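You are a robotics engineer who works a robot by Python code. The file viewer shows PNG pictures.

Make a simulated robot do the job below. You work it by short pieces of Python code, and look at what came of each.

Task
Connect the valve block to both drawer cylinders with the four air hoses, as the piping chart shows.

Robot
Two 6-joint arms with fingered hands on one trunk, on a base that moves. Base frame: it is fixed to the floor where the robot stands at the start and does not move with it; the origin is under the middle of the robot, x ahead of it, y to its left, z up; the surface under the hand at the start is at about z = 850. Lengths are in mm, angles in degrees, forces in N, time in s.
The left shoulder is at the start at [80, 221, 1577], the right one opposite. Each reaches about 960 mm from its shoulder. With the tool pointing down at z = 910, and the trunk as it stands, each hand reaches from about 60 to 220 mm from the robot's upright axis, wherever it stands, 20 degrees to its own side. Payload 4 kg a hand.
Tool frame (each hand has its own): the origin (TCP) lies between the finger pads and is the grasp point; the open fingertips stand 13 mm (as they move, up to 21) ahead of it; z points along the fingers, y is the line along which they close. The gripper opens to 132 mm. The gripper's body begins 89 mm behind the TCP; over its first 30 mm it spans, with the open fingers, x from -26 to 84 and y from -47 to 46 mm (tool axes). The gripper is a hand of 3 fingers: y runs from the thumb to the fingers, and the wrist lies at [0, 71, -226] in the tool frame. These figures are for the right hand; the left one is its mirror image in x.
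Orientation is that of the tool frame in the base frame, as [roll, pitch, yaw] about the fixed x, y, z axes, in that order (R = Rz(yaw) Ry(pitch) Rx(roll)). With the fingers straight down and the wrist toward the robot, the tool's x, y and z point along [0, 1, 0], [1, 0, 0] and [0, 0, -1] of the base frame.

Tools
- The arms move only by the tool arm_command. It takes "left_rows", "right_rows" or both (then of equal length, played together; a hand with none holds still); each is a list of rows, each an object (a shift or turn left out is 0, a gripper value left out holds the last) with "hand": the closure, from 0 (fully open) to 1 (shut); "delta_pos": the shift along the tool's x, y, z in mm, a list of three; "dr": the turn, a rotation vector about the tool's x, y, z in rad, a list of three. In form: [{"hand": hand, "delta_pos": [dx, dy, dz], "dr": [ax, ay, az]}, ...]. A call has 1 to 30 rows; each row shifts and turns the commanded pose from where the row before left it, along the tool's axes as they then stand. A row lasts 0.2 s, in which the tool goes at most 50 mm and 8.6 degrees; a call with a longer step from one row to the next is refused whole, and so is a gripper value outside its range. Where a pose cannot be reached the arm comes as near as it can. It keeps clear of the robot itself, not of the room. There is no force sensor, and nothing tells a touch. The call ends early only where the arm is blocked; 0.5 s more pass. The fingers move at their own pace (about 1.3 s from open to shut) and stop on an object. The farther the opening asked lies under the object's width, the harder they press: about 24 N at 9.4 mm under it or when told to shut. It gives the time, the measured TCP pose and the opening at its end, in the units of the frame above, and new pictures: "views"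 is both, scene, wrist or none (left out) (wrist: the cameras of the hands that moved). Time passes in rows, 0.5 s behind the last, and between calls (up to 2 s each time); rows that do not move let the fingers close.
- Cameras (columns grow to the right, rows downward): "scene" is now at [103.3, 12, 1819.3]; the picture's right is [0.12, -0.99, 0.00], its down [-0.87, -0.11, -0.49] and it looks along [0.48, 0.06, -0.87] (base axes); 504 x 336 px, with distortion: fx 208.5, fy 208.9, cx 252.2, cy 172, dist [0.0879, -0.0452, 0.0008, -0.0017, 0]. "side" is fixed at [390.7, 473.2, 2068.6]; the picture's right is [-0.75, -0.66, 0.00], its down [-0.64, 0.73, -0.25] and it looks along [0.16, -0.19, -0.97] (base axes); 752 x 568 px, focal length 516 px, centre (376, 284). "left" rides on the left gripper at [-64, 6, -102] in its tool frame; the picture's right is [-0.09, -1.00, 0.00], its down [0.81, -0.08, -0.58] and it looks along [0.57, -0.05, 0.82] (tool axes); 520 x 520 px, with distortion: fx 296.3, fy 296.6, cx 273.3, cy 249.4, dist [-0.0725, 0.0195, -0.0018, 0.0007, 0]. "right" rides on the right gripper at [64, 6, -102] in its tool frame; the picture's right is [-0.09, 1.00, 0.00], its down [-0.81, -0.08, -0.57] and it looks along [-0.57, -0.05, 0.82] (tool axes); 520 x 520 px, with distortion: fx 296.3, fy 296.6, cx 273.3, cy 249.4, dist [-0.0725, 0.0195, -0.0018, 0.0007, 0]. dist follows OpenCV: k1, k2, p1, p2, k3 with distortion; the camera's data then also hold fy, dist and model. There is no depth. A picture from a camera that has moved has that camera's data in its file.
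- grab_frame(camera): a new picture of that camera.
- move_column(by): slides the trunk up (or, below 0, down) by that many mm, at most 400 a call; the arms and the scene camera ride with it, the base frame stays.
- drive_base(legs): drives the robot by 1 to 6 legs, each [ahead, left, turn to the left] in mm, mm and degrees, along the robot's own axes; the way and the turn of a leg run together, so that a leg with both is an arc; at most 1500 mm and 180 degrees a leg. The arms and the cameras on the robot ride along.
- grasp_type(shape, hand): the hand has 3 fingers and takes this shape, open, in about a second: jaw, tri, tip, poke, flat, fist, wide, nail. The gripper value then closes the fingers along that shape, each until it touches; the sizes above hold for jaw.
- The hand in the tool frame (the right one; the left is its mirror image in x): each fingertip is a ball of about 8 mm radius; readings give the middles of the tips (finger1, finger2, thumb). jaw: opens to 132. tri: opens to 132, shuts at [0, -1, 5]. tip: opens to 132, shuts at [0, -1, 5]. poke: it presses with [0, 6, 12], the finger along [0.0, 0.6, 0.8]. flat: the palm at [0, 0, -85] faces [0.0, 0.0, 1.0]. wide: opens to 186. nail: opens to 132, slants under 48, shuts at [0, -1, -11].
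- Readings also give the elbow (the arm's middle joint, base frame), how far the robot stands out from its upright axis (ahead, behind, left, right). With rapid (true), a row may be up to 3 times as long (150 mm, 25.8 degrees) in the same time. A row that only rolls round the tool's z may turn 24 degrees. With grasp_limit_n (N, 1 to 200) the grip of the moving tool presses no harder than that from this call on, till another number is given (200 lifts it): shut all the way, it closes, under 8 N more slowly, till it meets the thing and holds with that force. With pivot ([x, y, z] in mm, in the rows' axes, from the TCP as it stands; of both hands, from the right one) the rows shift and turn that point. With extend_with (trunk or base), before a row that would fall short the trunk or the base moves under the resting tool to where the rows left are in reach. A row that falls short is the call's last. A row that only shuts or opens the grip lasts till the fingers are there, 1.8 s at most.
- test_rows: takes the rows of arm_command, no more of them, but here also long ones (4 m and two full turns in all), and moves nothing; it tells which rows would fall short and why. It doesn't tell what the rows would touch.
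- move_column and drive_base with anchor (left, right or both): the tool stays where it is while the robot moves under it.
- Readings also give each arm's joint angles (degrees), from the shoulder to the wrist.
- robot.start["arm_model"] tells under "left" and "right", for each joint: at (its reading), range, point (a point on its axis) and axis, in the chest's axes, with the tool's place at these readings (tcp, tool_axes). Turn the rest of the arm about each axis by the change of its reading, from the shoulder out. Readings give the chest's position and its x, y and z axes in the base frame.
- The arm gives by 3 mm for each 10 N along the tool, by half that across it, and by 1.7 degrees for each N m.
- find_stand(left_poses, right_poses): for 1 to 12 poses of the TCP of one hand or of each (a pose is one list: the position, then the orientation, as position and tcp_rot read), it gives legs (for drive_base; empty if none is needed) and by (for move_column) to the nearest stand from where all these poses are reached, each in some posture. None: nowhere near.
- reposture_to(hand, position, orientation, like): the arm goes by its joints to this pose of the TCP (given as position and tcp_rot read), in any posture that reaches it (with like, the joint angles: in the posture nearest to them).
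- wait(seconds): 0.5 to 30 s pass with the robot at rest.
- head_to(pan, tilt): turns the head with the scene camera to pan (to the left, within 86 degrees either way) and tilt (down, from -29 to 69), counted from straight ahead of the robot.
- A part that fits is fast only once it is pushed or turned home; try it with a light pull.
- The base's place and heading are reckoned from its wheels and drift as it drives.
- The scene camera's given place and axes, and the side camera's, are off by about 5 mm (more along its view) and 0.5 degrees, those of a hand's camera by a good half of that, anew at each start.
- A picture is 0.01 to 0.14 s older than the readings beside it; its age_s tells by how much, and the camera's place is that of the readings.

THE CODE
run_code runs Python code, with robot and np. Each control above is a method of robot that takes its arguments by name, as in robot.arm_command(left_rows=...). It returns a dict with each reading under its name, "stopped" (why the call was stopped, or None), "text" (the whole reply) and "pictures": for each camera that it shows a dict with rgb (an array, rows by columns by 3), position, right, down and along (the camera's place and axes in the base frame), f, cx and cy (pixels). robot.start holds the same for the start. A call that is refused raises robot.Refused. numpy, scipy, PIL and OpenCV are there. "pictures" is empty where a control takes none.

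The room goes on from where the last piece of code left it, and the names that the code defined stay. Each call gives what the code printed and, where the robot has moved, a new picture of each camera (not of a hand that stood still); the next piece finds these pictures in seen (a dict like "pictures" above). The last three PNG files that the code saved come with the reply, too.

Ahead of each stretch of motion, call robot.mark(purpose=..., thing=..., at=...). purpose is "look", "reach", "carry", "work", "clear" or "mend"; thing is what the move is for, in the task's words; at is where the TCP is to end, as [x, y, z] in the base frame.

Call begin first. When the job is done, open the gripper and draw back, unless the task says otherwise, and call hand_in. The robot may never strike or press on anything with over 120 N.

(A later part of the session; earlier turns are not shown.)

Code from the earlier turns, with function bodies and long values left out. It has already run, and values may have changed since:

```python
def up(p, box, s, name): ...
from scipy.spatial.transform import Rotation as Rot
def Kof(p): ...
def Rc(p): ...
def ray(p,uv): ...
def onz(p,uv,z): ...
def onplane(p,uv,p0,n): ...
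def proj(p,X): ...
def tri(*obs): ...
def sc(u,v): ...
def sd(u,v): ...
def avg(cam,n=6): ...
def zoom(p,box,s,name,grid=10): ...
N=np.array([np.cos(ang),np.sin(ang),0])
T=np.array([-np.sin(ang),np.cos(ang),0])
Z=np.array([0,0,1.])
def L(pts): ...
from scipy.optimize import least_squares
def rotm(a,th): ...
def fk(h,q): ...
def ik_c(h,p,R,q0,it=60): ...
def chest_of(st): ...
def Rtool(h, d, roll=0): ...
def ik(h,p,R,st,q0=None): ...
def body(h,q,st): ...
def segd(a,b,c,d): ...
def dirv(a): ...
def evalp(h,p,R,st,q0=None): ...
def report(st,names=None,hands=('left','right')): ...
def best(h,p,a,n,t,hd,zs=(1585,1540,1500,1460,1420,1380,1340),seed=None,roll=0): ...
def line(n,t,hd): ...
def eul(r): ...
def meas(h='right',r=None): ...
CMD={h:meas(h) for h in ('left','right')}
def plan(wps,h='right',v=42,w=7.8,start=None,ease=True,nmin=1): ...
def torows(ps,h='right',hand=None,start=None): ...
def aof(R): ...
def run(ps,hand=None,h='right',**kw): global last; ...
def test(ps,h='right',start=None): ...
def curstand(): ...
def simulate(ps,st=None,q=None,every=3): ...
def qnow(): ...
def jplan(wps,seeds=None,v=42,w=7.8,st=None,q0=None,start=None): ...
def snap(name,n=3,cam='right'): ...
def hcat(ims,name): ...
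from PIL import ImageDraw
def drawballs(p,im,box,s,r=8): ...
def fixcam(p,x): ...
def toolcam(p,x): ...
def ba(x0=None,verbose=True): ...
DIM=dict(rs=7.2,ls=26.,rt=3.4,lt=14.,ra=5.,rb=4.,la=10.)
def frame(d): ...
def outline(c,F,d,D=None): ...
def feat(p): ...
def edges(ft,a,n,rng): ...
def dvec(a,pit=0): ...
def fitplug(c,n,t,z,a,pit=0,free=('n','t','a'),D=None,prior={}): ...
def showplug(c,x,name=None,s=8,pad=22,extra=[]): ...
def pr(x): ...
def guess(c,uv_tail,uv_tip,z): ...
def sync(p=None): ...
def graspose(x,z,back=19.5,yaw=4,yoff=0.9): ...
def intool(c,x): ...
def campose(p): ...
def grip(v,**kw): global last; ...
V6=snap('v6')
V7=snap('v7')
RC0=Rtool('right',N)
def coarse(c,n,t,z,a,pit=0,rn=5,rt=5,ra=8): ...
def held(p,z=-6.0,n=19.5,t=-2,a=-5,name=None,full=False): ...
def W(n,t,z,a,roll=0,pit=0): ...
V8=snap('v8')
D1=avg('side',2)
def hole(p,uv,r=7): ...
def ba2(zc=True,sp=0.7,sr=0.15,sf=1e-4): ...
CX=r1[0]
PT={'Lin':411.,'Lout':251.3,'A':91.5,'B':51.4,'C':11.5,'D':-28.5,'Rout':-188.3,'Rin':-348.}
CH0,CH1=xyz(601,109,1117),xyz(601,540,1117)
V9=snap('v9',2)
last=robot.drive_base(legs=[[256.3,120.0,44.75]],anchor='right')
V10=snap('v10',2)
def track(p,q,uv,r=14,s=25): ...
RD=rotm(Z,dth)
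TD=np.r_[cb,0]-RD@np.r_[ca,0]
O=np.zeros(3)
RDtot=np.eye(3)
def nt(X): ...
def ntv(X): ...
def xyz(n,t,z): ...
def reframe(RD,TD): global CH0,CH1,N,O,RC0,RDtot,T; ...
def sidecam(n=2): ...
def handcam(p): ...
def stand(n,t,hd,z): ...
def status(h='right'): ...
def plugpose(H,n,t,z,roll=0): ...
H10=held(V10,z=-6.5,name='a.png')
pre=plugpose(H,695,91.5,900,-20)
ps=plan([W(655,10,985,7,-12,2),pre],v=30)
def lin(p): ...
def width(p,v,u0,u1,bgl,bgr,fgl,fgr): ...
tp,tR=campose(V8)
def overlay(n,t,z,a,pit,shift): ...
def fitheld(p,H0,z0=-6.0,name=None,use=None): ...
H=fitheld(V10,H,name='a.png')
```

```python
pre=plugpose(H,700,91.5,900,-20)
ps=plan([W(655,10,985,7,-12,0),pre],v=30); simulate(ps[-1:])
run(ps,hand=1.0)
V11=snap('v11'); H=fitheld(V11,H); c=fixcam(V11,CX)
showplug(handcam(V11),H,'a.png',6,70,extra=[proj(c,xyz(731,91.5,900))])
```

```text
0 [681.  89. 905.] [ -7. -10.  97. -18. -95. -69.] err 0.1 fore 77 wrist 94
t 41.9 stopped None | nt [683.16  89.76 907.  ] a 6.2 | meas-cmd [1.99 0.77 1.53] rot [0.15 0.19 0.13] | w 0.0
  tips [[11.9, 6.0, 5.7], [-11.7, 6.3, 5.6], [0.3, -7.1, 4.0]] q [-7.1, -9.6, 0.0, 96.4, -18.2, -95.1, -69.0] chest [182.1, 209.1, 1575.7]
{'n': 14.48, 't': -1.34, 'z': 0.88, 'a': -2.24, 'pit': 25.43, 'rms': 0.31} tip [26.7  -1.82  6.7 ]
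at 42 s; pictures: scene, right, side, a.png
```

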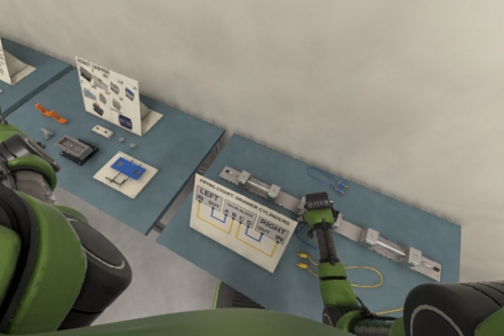

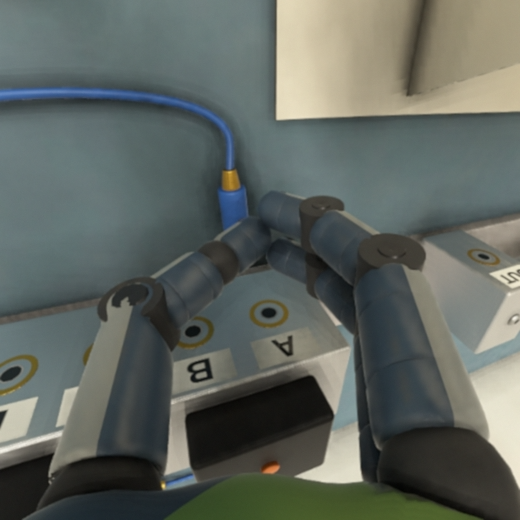

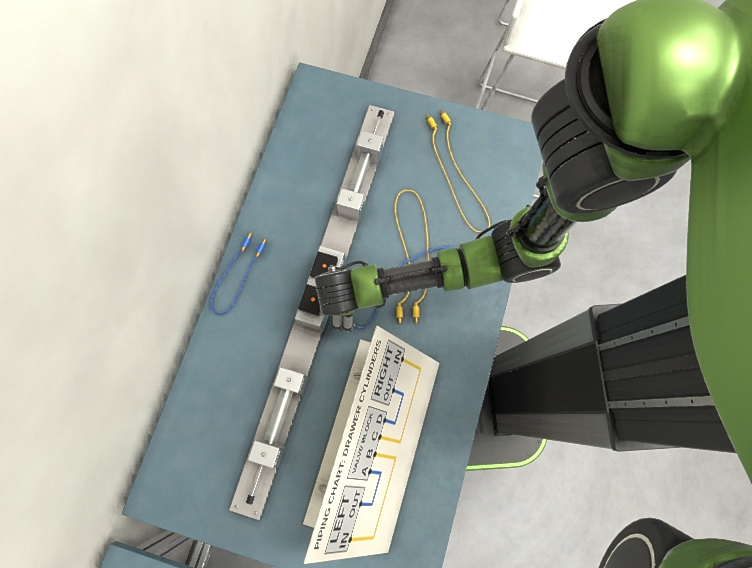

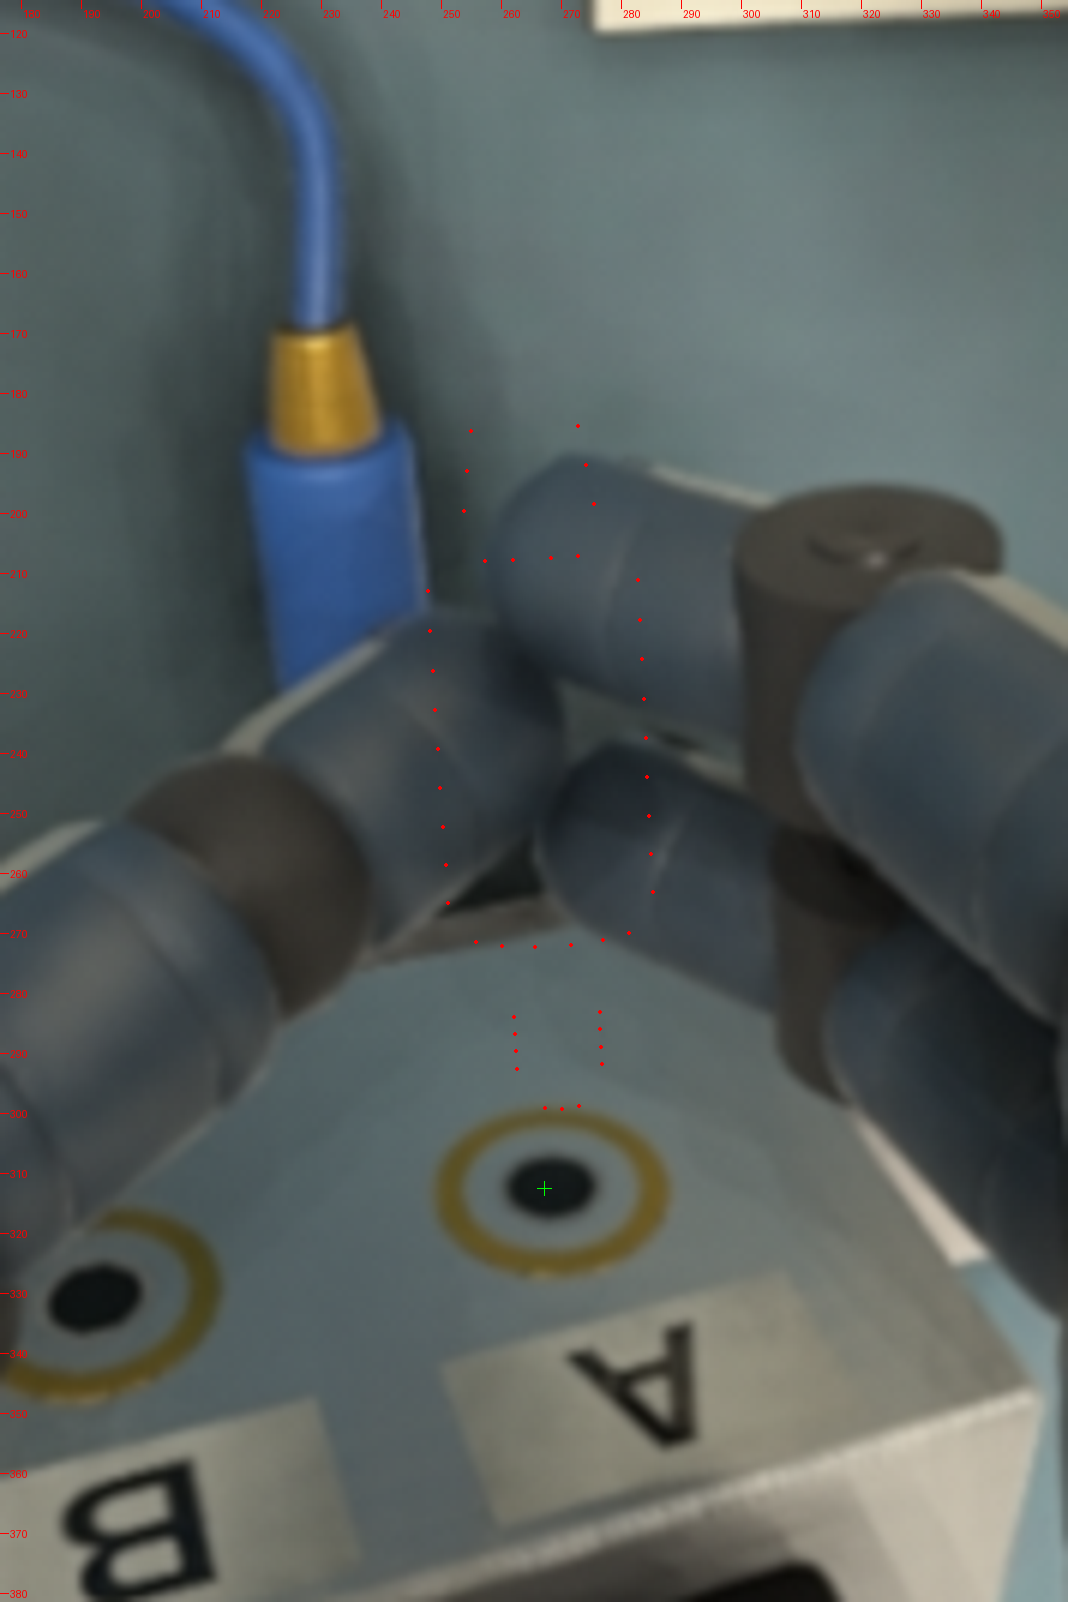

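```python
c=fixcam(V11,CX); a,b=nt(onz(c,(228.7,168.5),857.5)),nt(onz(c,(234.5,222),857.5+0)); print(a,b)
ang_=np.degrees(np.arctan2(b[1]-a[1],b[0]-a[0])); F=a+ntv(dirv(ang_))*36.8
x=fitplug(c,F[0],F[1],857.5,ang_); pr(x); showplug(c,x,'a.png',6,30); XF=x
print('holes',[nt(onplane(c,hole(V11,uv,11),xyz(731,0,0),N)) for uv in [(268,312),(192,331),(10,374)]],nt(onplane(c,hole(V11,(484,257),6),xyz(731,0,0),N)))
print('chart base',nt(onz(c,(275.5,119.5),853)),nt(onz(c,(519,113),853)),'prop',nt(onz(c,(409,95),853)))
print('base now',nt([*last['robot x, y, heading'][:2],0]),last['robot x, y, heading'][2]-np.degrees(np.arctan2(N[1],N[0])))
for stn in [(256,104,20.9),(256,50,20.9),(256,0,20.9),(220,20,20.9),(290,20,20.9)]:
    print(stn,[(roll,[r[1] for r in evalp('right',*W(x['n']-15,x['t'],863,x['a'],roll),stand(*stn,1585),qnow())]) for roll in (0,-4,-8,-12,-16)])
D2=sidecam(); zoom(D2,(300,170,520,350),5.5,'b.png',20)
```

```text
[665.96  85.35 857.5 ] [697.17  86.37 857.5 ]
{'n': 702.8, 't': 87.02, 'z': 857.5, 'a': 2.42, 'pit': 0.0, 'rs': 7.55, 'ls': 26.85, 'rt': 3.2, 'lt': 13.55, 'ra': 5.0, 'rb': 3.7, 'la': 10.0, 'rms': 0.13}
holes [array([731.  ,  92.11, 900.11]), array([731.  ,  52.5 , 900.05]), array([731.  , -26.88, 900.09])] [731.   251.31 899.97]
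chart base [643.98 112.77 853.  ] [645.3 304.8 853. ] prop [633.25 197.43 853.  ]
base now [257.83 109.95   0.  ] 20.8687744038879
(256, 104, 20.9) [(0, [19]), (-4, [28]), (-8, [38]), (-12, [48]), (-16, [59])]
(256, 50, 20.9) [(0, [29]), (-4, [37]), (-8, [46]), (-12, [56]), (-16, [66])]
(256, 0, 20.9) [(0, [37]), (-4, [44]), (-8, [52]), (-12, [62]), (-16, [72])]
(220, 20, 20.9) [(0, [30]), (-4, [37]), (-8, [46]), (-12, [56]), (-16, [67])]
(290, 20, 20.9) [(0, [38]), (-4, [46]), (-8, [54]), (-12, [63]), (-16, [73])]
at 42 s; pictures: a.png, b.png
```

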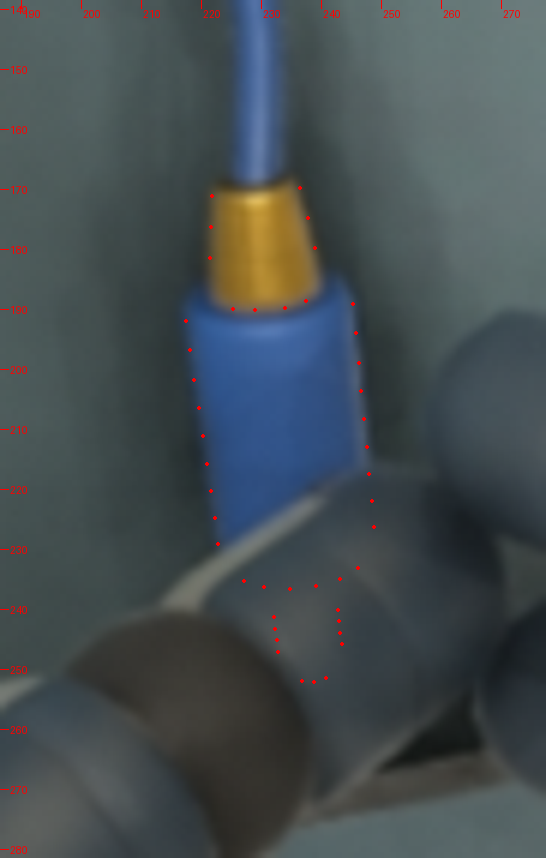

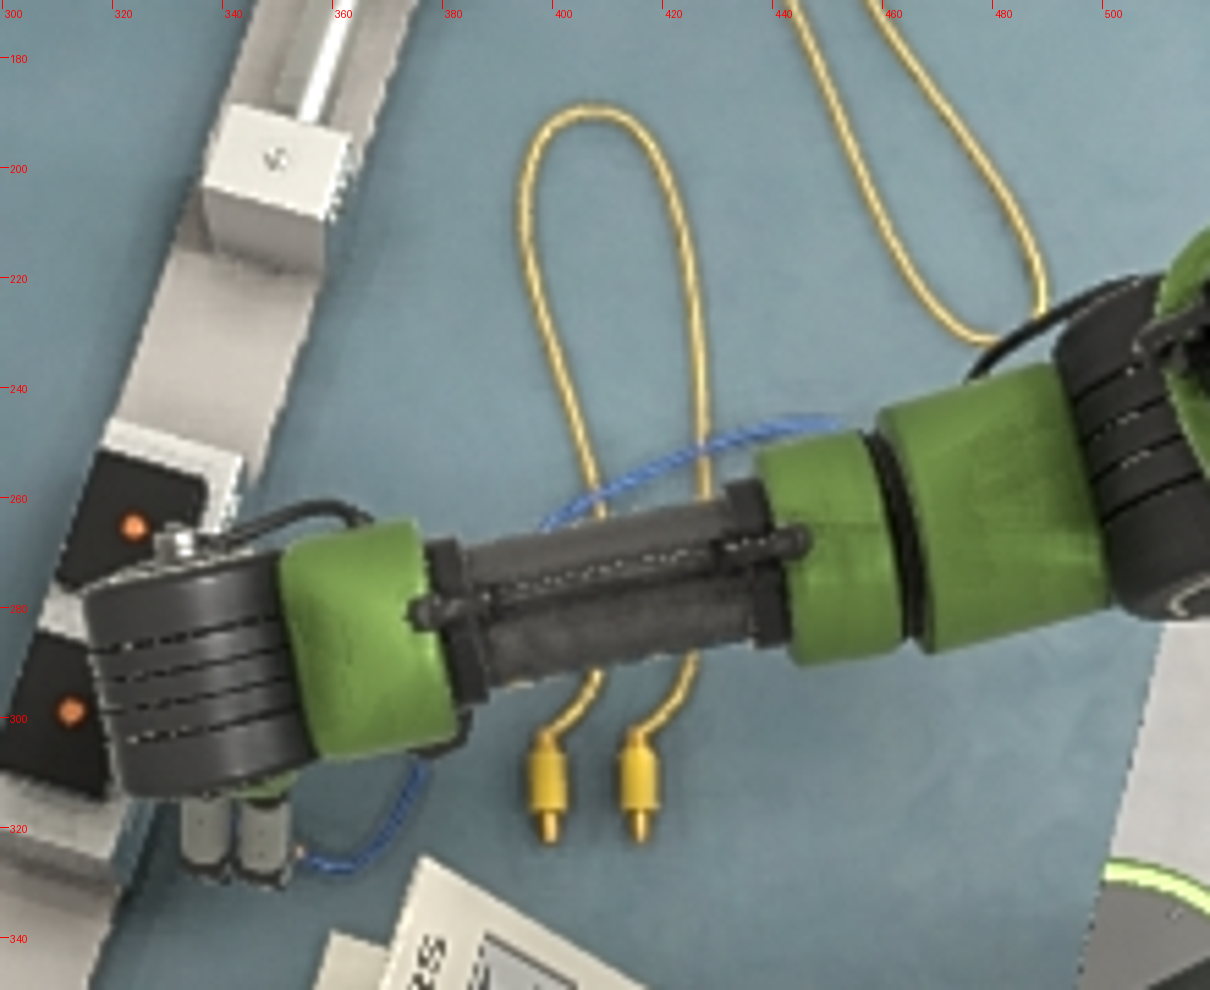

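```python
for k,v in {'A':92.1,'B':52.4,'C':12.6,'D':-27.2}.items(): PT[k]=v
TAB=850.
def graspose(x,roll=-3.5,back=15.,press=0.,yaw=0):
    R=Rtool('right',dirv(x['a']+yaw),roll); balls=np.array([[12.3,14,4.9],[-11.8,14,4.9],[0,-15.5,4.0]])
    pc=np.array([0,-0.8,4.5]); p=xyz(x['n'],x['t'],0)-back*dirv(x['a'])-R@pc; p[2]=TAB+8.3-(balls@R.T)[:,2].min()-press
    return p,R
CMD['right']=campose(V11)
gp=graspose(XF,roll=-16,press=-1.0); print(nt(gp[0]))
robot.mark(purpose='mend',thing='blue air hose: pick up the dropped plug below port A',at=[float(v) for v in gp[0]])
ps=plan([(gp[0]+[0,0,20],gp[1]),gp],v=11,w=3); simulate(ps[-1:])
run(ps,hand=0.818)
V12=snap('v12'); c=fixcam(V12,CX); print(nt(campose(V12)[0]))
x=fitplug(c,XF['n'],XF['t'],857.5,XF['a']); pr(x); print(intool('v12',x)); showplug(c,x,'a.png',6,60)
```

```text
[687.84  85.91 867.42]
0 [688.  86. 867.] [ -9.  -7.  88. -21. -93. -61.] err 0.0 fore 59 wrist 89
t 43.4 stopped None | nt [687.91  84.39 869.1 ] a 2.2 | meas-cmd [ 0.07 -1.53  1.68] rot [-0.1  -0.36  0.15] | w 24.8
  tips [[11.8, 19.9, 5.0], [-11.6, 21.1, 5.0], [-0.1, -20.1, 4.2]] q [-8.9, -7.7, 0.0, 88.1, -21.2, -91.5, -61.0] chest [181.5, 207.1, 1577.7]
[687.58  86.59 869.08]
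{'n': 702.23, 't': 88.48, 'z': 857.5, 'a': 2.61, 'pit': 0.0, 'rs': 7.55, 'ls': 26.85, 'rt': 3.2, 'lt': 13.55, 'ra': 5.0, 'rb': 3.7, 'la': 10.0, 'rms': 0.32}
(array([-14.66,  -1.94,  11.55]), array([-1.  ,  0.01,  0.01]))
at 43 s; pictures: scene, right, side, a.png
```

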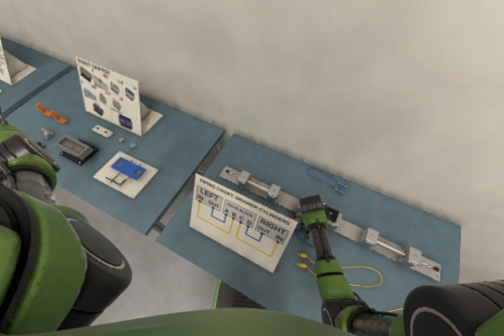

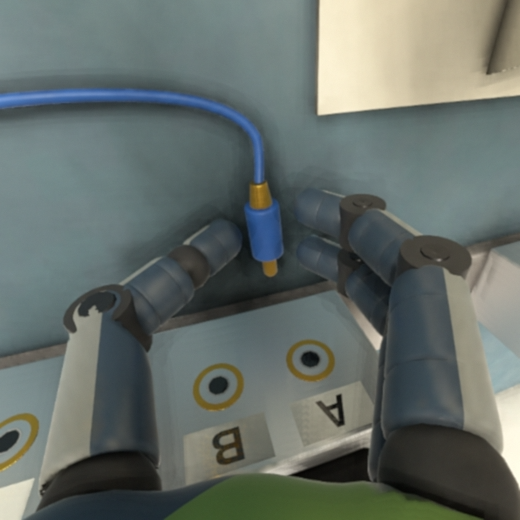

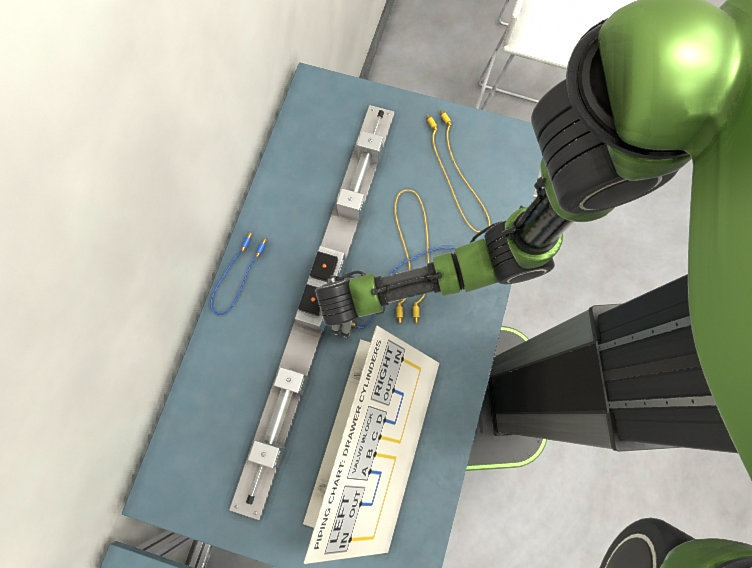

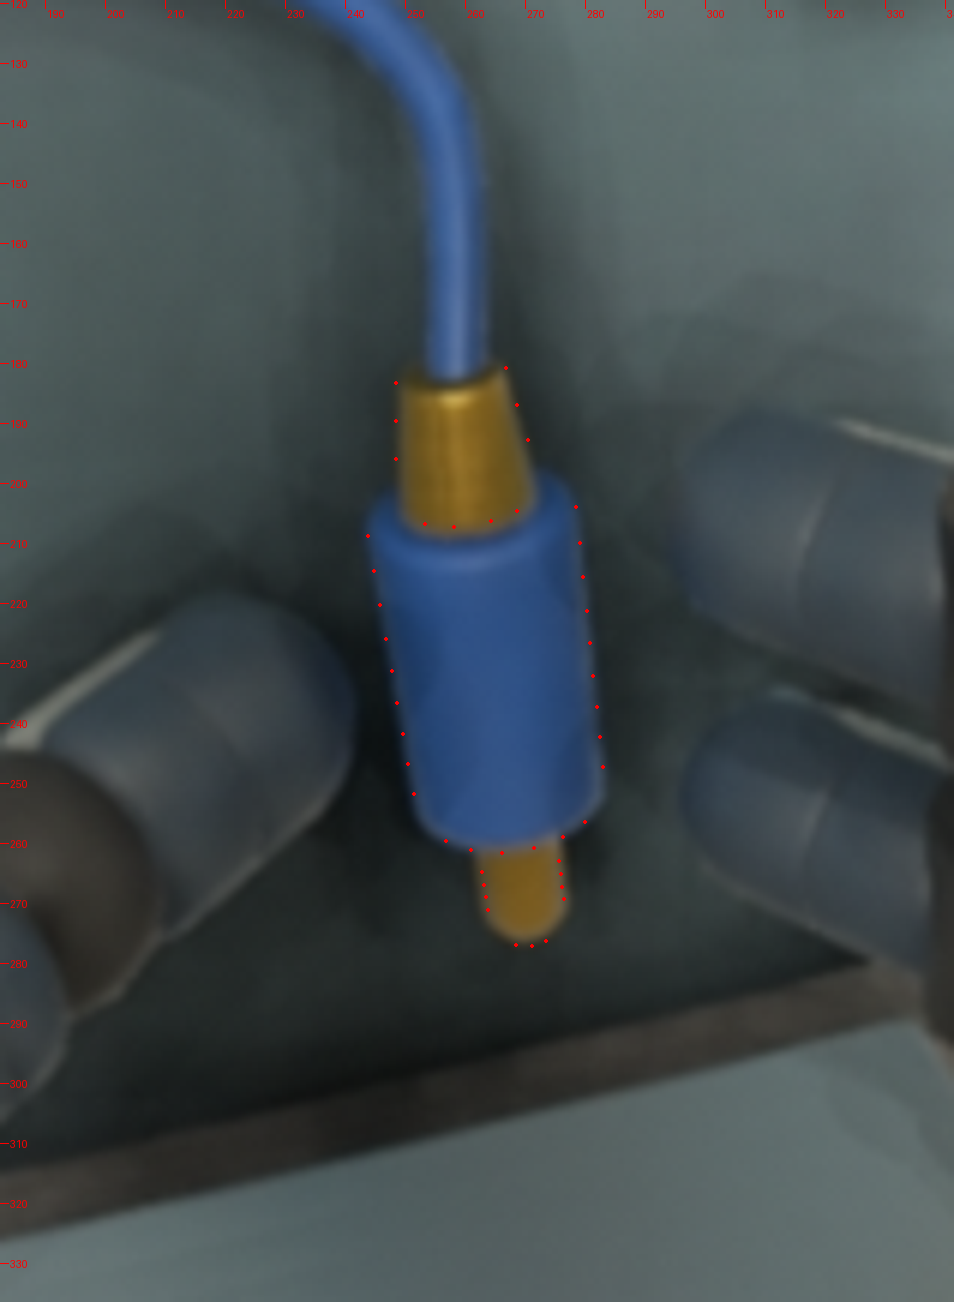

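```python
pr(fitplug(c,x['n'],x['t'],857.5,x['a'],free=('n','t','a','z','pit')))
CMD['right']=campose(V12)
X2=dict(x); X2['t']=46; X2['n']=x['n']-0.3
Xm=dict(X2); Xm['t']=70
gp=graspose(X2,roll=-3.5,press=0.0); mid=graspose(Xm,roll=-10.5,press=-1.2)
ps=plan([mid,gp],v=9,w=3); simulate(ps,every=1)
robot.mark(purpose='mend',thing='blue air hose: slide the dropped plug away from the chart to grip it upright',at=[float(v) for v in gp[0]])
run(ps,hand=0.865)
V13=snap('v13'); c=fixcam(V13,CX); print(nt(campose(V13)[0]))
x=fitplug(c,*coarse(c,X2['n'],X2['t']+1,857.5,X2['a'])); pr(x); print(intool('v13',x)); showplug(c,x,'a.png',6,60)
pr(fitplug(c,x['n'],x['t'],857.5,x['a'],free=('n','t','a','z','pit')))
```

```text
{'n': 702.99, 't': 88.74, 'z': 856.1, 'a': 2.89, 'pit': -1.85, 'rs': 7.55, 'ls': 26.85, 'rt': 3.2, 'lt': 13.55, 'ra': 5.0, 'rb': 3.7, 'la': 10.0, 'rms': 0.17}
0 [687.  83. 868.] [ -9.  -7.  88. -22. -93. -61.] err 0.1 fore 58 wrist 87
1 [687.  74. 867.] [-10.  -7.  88. -25. -94. -61.] err 0.0 fore 55 wrist 86
2 [687.  66. 866.] [-10.  -7.  87. -27. -95. -61.] err 0.0 fore 53 wrist 86
3 [687.  58. 865.] [-10.  -7.  86. -29. -96. -60.] err 0.0 fore 52 wrist 86
4 [687.  50. 864.] [-11.  -7.  86. -31. -97. -60.] err 0.0 fore 50 wrist 86
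5 [687.  46. 863.] [-11.  -6.  85. -32. -97. -60.] err 0.1 fore 49 wrist 86
t 45.1 stopped None | nt [686.81  45.9  862.8 ] a 2.8 | meas-cmd [-0.11  0.06 -0.44] rot [-0.2   0.11 -0.16] | w 16.9
  tips [[12.3, 16.7, 4.3], [-11.9, 16.6, 5.3], [-0.6, -14.2, 2.6]] q [-10.7, -6.5, 0.0, 84.8, -31.4, -96.6, -60.0] chest [181.8, 209.7, 1577.6]
[687.67  46.04 863.19]
{'n': 703.02, 't': 47.46, 'z': 857.5, 'a': 1.11, 'pit': 0.0, 'rs': 7.55, 'ls': 26.85, 'rt': 3.2, 'lt': 13.55, 'ra': 5.0, 'rb': 3.7, 'la': 10.0, 'rms': 0.45}
(array([-15.43,   0.32,   5.66]), array([-1.  , -0.03, -0.01]))
{'n': 704.44, 't': 47.49, 'z': 855.61, 'a': 1.04, 'pit': 0.6, 'rs': 7.55, 'ls': 26.85, 'rt': 3.2, 'lt': 13.55, 'ra': 5.0, 'rb': 3.7, 'la': 10.0, 'rms': 0.35}
at 45 s; pictures: scene, right, side, a.png
```

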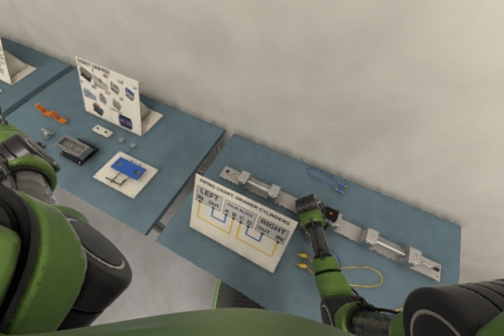

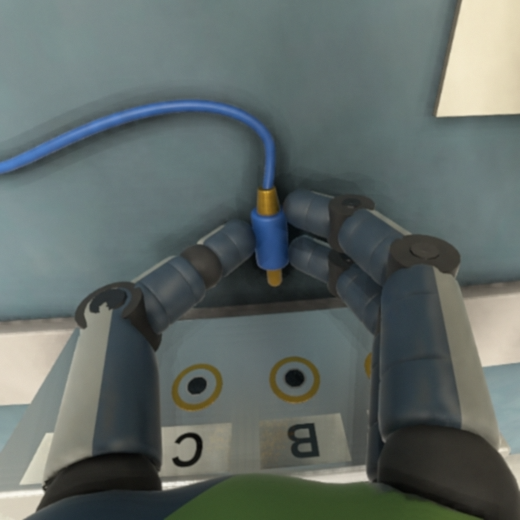

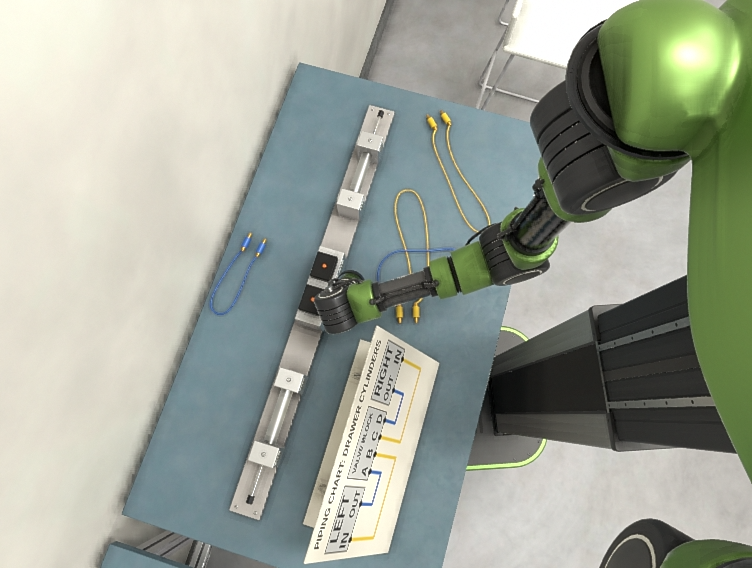

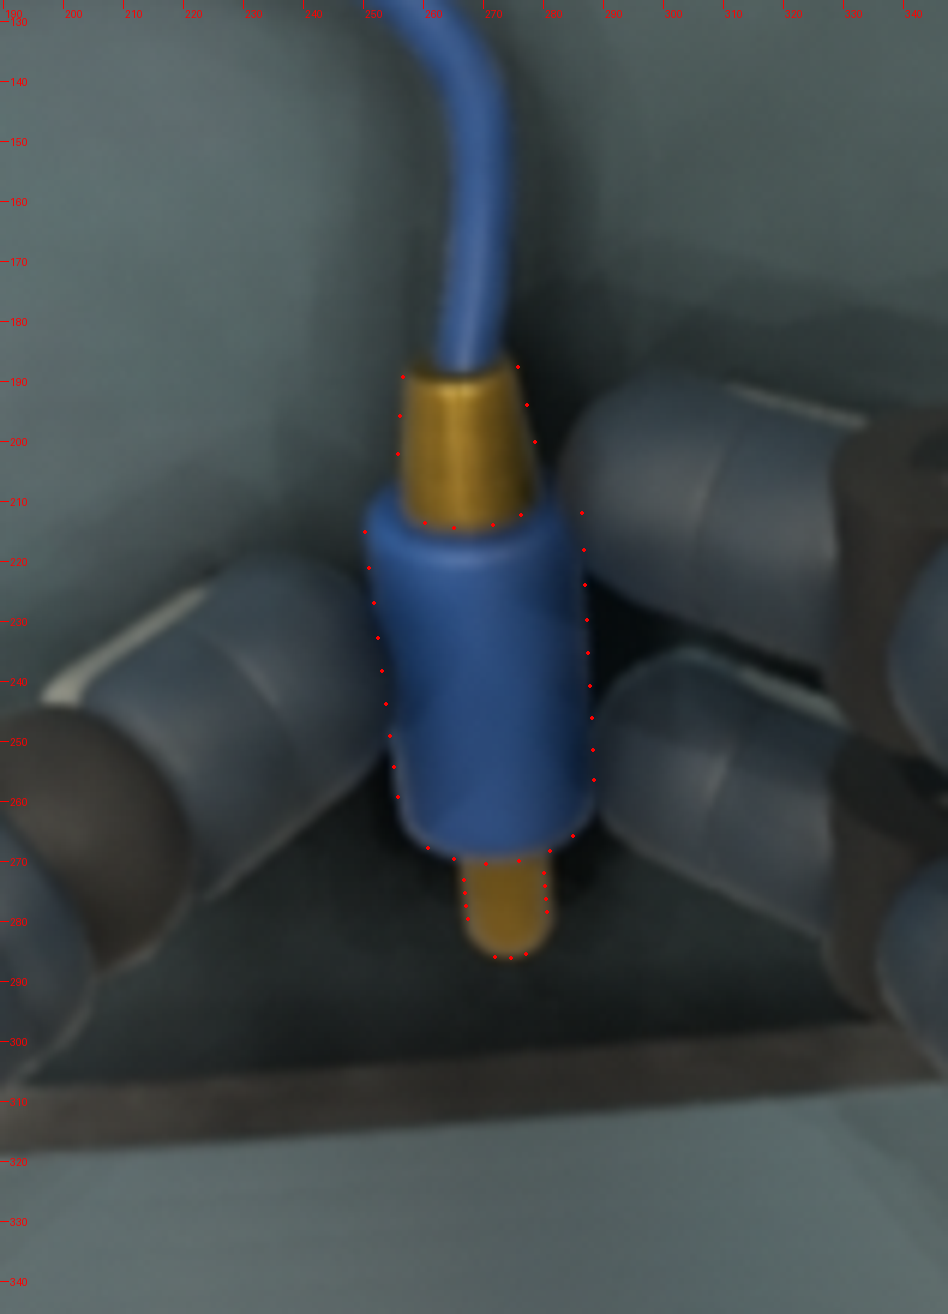

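```python
p,R=CMD['right']; p2=p+np.array([0,0,-2.5])+0.4*N
run([(p2,R),(p2,R),(p2,R),(p2,R),(p2,R),(p2,R)],hand=[0.865,0.865,1.0,1.0,1.0,1.0],grasp_limit_n=10)
V14=snap('v14'); c=fixcam(V14,CX); print(nt(campose(V14)[0]))
H=fitheld(V14,dict(n=15,t=-0.5,a=-1,pit=0),z0=-5.2,name='a.png')
print(last['text'])
```

```text
t 46.5 stopped None | nt [688.32  43.96 863.3 ] a 2.7 | meas-cmd [ 1.   -1.88  2.56] rot [ 0.1   0.3  -0.04] | w 17.1
  tips [[11.7, 14.4, 3.8], [-11.5, 14.0, 4.4], [-0.2, -13.0, 2.1]] q [-10.6, -6.3, 0.0, 84.4, -31.6, -96.5, -60.0] chest [181.5, 207.8, 1577.8]
[687.66  45.52 862.  ]
{'n': 15.82, 't': -0.22, 'z': -5.17, 'a': -2.43, 'pit': 0.11, 'rms': 0.47} tip [29.36 -0.79 -5.14]
time_s: 46.5
left_position: [-127.8, 1045.1, 1205.0]
left_tcp_rot: [-179.9, 0.0, 136.2]
left_gripper_width: 131.7
left_shape: jaw
left_fingertips: [[-11.6, 73.1, 4.8], [11.7, 74.1, 4.6], [0.1, -75.6, 4.3]]
left_joint angles: [56.7, 63.3, 0.0, 31.6, -36.3, -114.7, -66.4]
left_elbow: [0.7, 758.5, 1443.8]
right_position: [600.7, 332.0, 863.3]
right_tcp_rot: [176.6, -0.3, -151.8]
right_gripper_width: 17.1
right_shape: jaw
right_fingertips: [[11.7, 14.4, 3.8], [-11.5, 14.0, 4.4], [-0.2, -13.0, 2.1]]
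right_joint angles: [-10.6, -6.3, 0.0, 84.4, -31.6, -96.5, -60.0]
right_elbow: [391.4, 105.0, 1200.1]
right joints allow a turn about the tool's z of: [250.0, -100.0]
trunk travel left (down, up): [-830.0, 10.0]
robot x, y, heading: [183.7, 206.0, 46.4]
stands out: [528.0, 290.0, 859.0, 301.0]
chest position: [181.5, 207.8, 1577.8]
chest axes: [[0.6922, 0.7217, -0.0012], [-0.7217, 0.6922, -0.0022], [-0.0007, 0.0024, 1.0]]
head pan, tilt: [6.9, 60.7]
at 47 s; pictures: scene, side, a.png
```

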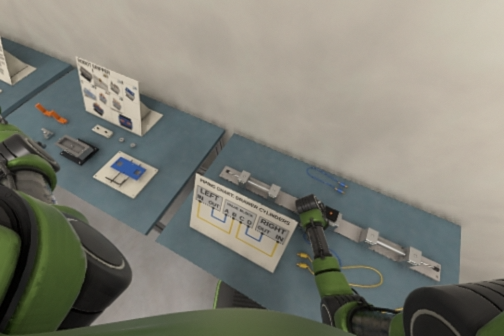

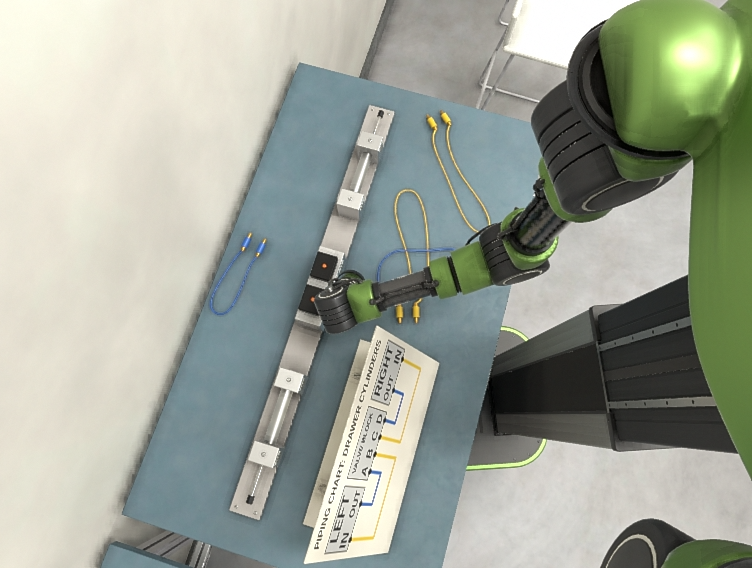

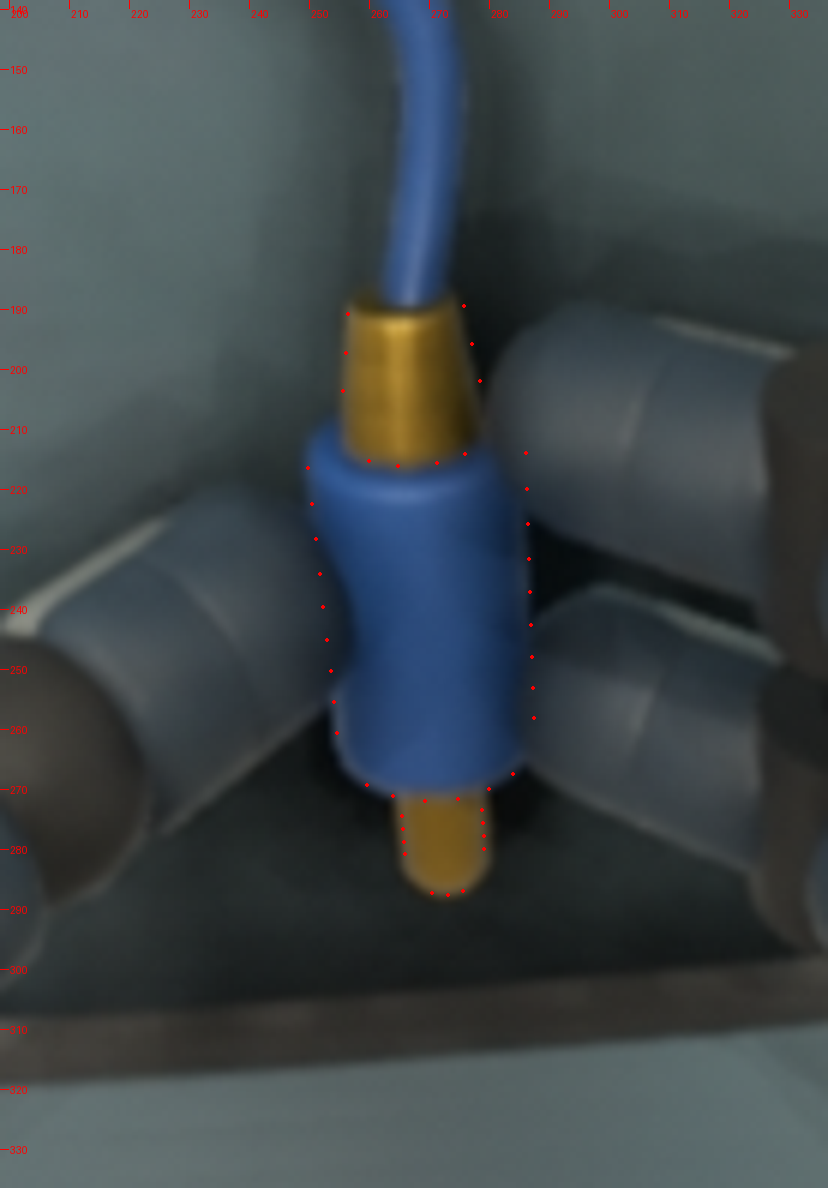

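```python
CMD['right']=(campose(V14)[0]+[0,0,-1],campose(V14)[1])
robot.mark(purpose='carry',thing='blue air hose, first plug to valve port A',at=[float(v) for v in plugpose(H,726,PT['A'],900,-20)[0]])
pre=plugpose(H,706,PT['A'],900,-20)
ps=plan([plugpose(H,703.5,54,875,-9),pre],v=13,w=4); simulate(ps,every=1)
run(ps)
def look(name,port,H0,z0,roll=None,r=11):
    V=snap(name); Hn=fitheld(V,H0,z0=z0); c=fixcam(V,CX); pp=xyz(731,PT[port],900); uv0=proj(c,pp); uv=hole(V,uv0,r)
    hp=onplane(c,uv,pp,N); tp,tR=campose(V); F=tp+tR@(RC0.T@(Hn['n']*N+Hn['t']*T+Hn['z']*Z)); d=tR@RC0.T@dvec(Hn['a'],Hn['pit'])
    tip=F+d*DIM['lt']; print('tcp',nt(tp),'hole',nt(hp),'tip',nt(tip),'dir deg',np.degrees(ntv(d)[1:]),'tip-hole',ntv(tip-hp))
    showplug(handcam(V),Hn,'a.png',6,55,extra=[uv]); return V,Hn,hp,tip,d
V15,H,hp,tip,d=look('v15','A',H,-5.2)
```

```text
0 [688.  47. 866.] [-10.  -7.  86. -31. -97. -61.] err 0.1 fore 53 wrist 86
1 [688.  51. 877.] [ -9.  -8.  90. -29. -97. -62.] err 0.0 fore 60 wrist 86
2 [688.  57. 886.] [ -8.  -9.  92. -26. -96. -64.] err 0.0 fore 66 wrist 88
3 [688.  65. 893.] [ -7.  -9.  94. -24. -96. -64.] err 0.0 fore 71 wrist 91
4 [689.  74. 899.] [ -7. -10.  95. -22. -96. -65.] err 0.0 fore 75 wrist 93
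5 [690.  85. 903.] [ -7.  -9.  96. -20. -95. -65.] err 0.0 fore 77 wrist 95
6 [690.  90. 905.] [ -7.  -9.  96. -18. -95. -65.] err 0.0 fore 77 wrist 95
t 48.3 stopped None | nt [688.99  88.75 903.6 ] a 2.2 | meas-cmd [-1.2  -1.15 -1.13] rot [-0.01 -0.21  0.08] | w 15.9
  tips [[12.5, 12.8, 3.6], [-12.8, 13.6, 3.9], [-0.2, -13.0, 2.1]] q [-7.0, -10.0, 0.0, 96.0, -18.3, -93.8, -64.4] chest [182.8, 210.1, 1577.3]
{'n': 15.32, 't': -0.84, 'z': -5.48, 'a': -2.45, 'pit': -1.03, 'rms': 0.28} tip [28.85 -1.42 -5.72]
tcp [687.49  89.8  901.86] hole [731.    93.13 897.96] tip [716.38  91.56 896.46] dir deg [ 0.28 -0.89] tip-hole [-14.62  -1.56  -1.5 ]
at 48 s; pictures: scene, right, side, a.png
```

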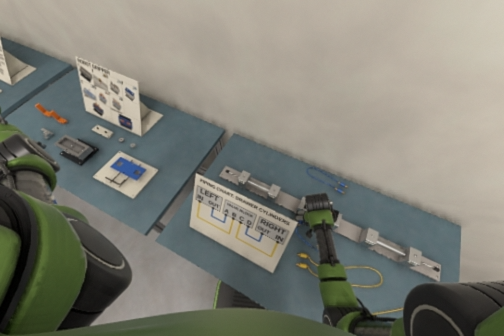

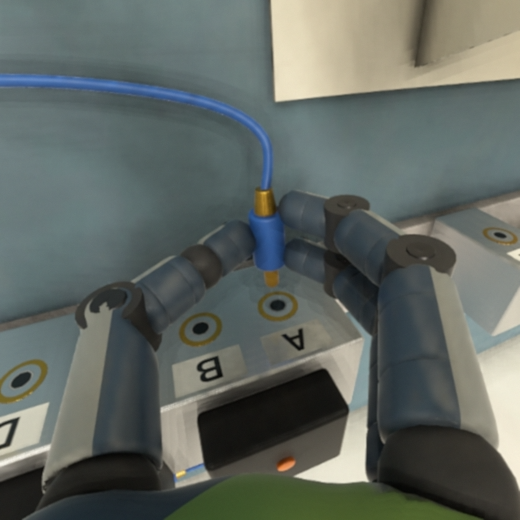

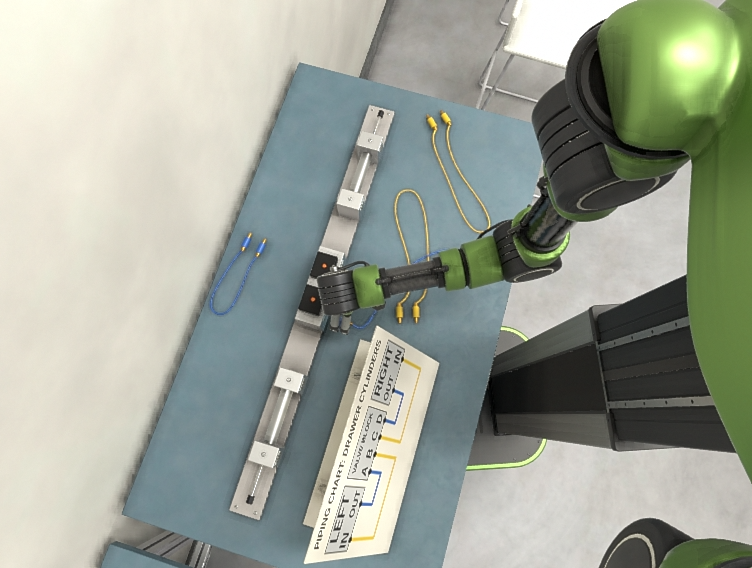

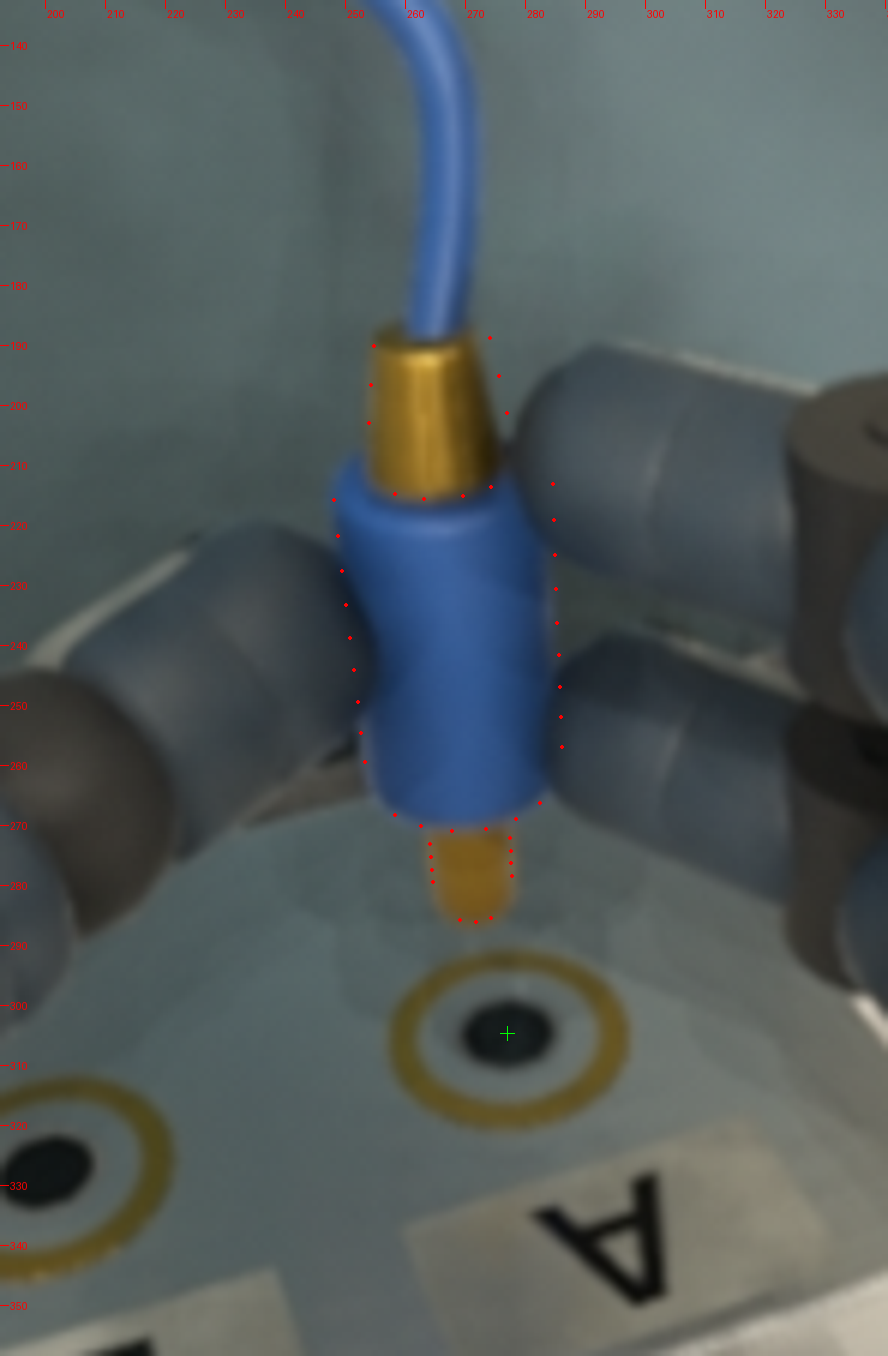

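```python
RING=dict(ro=10.,ri=7.7,rh=3.75)
def portfit(V,port,others=(),freeR=False,guess=None,mask=None):
    """port centre in the reading frame, from ring edges (and neighbours' holes at known spacing)"""
    c=fixcam(V,CX); ft=feat(V); P=xyz(731,PT[port],900) if guess is None else guess; P0_=P.copy()
    uv=hole(V,proj(c,P),11); P=onplane(c,uv,P,N); x=np.r_[P,RING['ro'],RING['ri'],RING['rh']]
    th=np.linspace(0,2*np.pi,36,endpoint=False)[:,None]; U=np.cos(th)*T+np.sin(th)*Z
    oth=[(round((PT[k]-PT[port])/40)*40.,hole(V,proj(c,P+T*round((PT[k]-PT[port])/40)*40),10)) for k in others]
    def ol(x):
        A=[];Nn=[]
        for r in x[3:6]:
            a=proj(c,x[:3]+r*U); b=proj(c,x[:3]+(r+.3)*U)-a; A.append(a); Nn.append(b/np.linalg.norm(b,axis=1)[:,None])
        return np.vstack(A),np.vstack(Nn)
    for rng in (1.5,1.0):
        A,Nn=ol(x); E,g=edges(ft,A,Nn,rng); w=np.clip(g/10,0,1)
        if mask is not None: w=w*mask(A)
        def res(v):
            r=list(((ol(v)[0]-E)*Nn).sum(1)*w/0.4)+[((v[:3]-P0_)@N)/1.2]+list((v[3:]-[RING['ro'],RING['ri'],RING['rh']])/(5 if freeR else 0.01))
            for dt,uv in oth: r+=list((proj(c,v[:3]+T*dt)-uv)/0.3)
            return r
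        x=least_squares(res,x,loss='soft_l1').x
    return x[:3],x[3:]
for V,port,oth in [(V11,'A',('B',)),(V11,'A',('B','D')),(V12,'A',('B',)),(V13,'B',('C',)),(V14,'B',('C',)),(V15,'A',('B',)),(V15,'A',('B','D'))]:
    P,r=portfit(V,port,oth,True); print(port,oth,nt(P),r)
```

```text
A ('B',) [731.84  92.44 899.23] [10.4   7.77  3.8 ]
A ('B', 'D') [731.78  92.42 899.28] [10.4   7.77  3.8 ]
A ('B',) [732.29  93.92 899.23] [10.36  7.88  3.93]
B ('C',) [732.05  52.35 899.48] [10.32  7.87  3.92]
B ('C',) [731.94  53.17 899.21] [10.32  7.86  3.92]
A ('B',) [730.71  93.11 898.3 ] [10.38  7.81  3.9 ]
A ('B', 'D') [730.74  93.12 898.27] [10.39  7.82  3.9 ]
at 48 s; pictures: none, as the robot has not moved
```

```python
RING.update(ro=10.37,ri=7.82,rh=3.88)
def look(name,port,H0,z0,others=(),fit=True,ring=True):
    V=snap(name); Hn=fitheld(V,H0,z0=z0) if fit else H0; c=fixcam(V,CX); tp,tR=campose(V)
    F=tp+tR@(RC0.T@(Hn['n']*N+Hn['t']*T+Hn['z']*Z)); d=tR@RC0.T@dvec(Hn['a'],Hn['pit']); tip=F+d*DIM['lt']
    def mask(A):
        a,b=proj(c,F-20*d),proj(c,tip); u=np.clip((A-a)@(b-a)/((b-a)@(b-a)),0,1); dist=np.linalg.norm(A-(a+u[:,None]*(b-a)),axis=1)
        f=proj(c,F); return ((dist>10)&((A[:,1]>f[1]+13)|(np.abs(A[:,0]-f[0])>40)))*1.
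    if ring: hp,_=portfit(V,port,others,mask=mask)
    else:
        uv=hole(V,proj(c,xyz(731,PT[others[0]],900)),10); hp=onplane(c,uv,xyz(731,0,0),N)+T*round((PT[port]-PT[others[0]])/40)*40
    print('tcp',nt(tp),'hole',nt(hp),'tip',nt(tip),'dir deg',np.degrees(ntv(d)[1:]),'tip-hole',ntv(tip-hp))
    showplug(handcam(V),Hn,'a.png',6,55,extra=[proj(c,hp)]); return V,Hn,ntv(tip-hp)
def shift(dn,dt=0,dz=0,v=5,hand=None,**kw):
    p,R=CMD['right']; return run(plan([(p+dn*N+dt*T+dz*Z,R)],v=v),hand=hand,**kw)
shift(11,1.56,1.8,v=6)
V16,H,e=look('v16','A',H,-5.2,('B',))
```

```text
t 49.3 stopped None | nt [700.8   91.42 904.7 ] a 2.2 | meas-cmd [-0.4  -0.04 -1.83] rot [-0.21 -0.12  0.12] | w 15.9
  tips [[12.5, 12.8, 3.6], [-12.8, 13.6, 3.9], [-0.2, -13.0, 2.1]] q [-6.2, -8.4, 0.0, 94.8, -18.3, -93.9, -65.2] chest [183.1, 210.2, 1577.3]
{'n': 15.39, 't': -0.75, 'z': -5.31, 'a': -2.27, 'pit': -0.4, 'rms': 0.37} tip [28.93 -1.29 -5.4 ]
tcp [700.61  90.64 903.41] hole [732.21  91.9  898.36] tip [729.57  92.44 898.34] dir deg [ 0.27 -0.28] tip-hole [-2.64  0.54 -0.02]
at 49 s; pictures: scene, right, side, a.png
```

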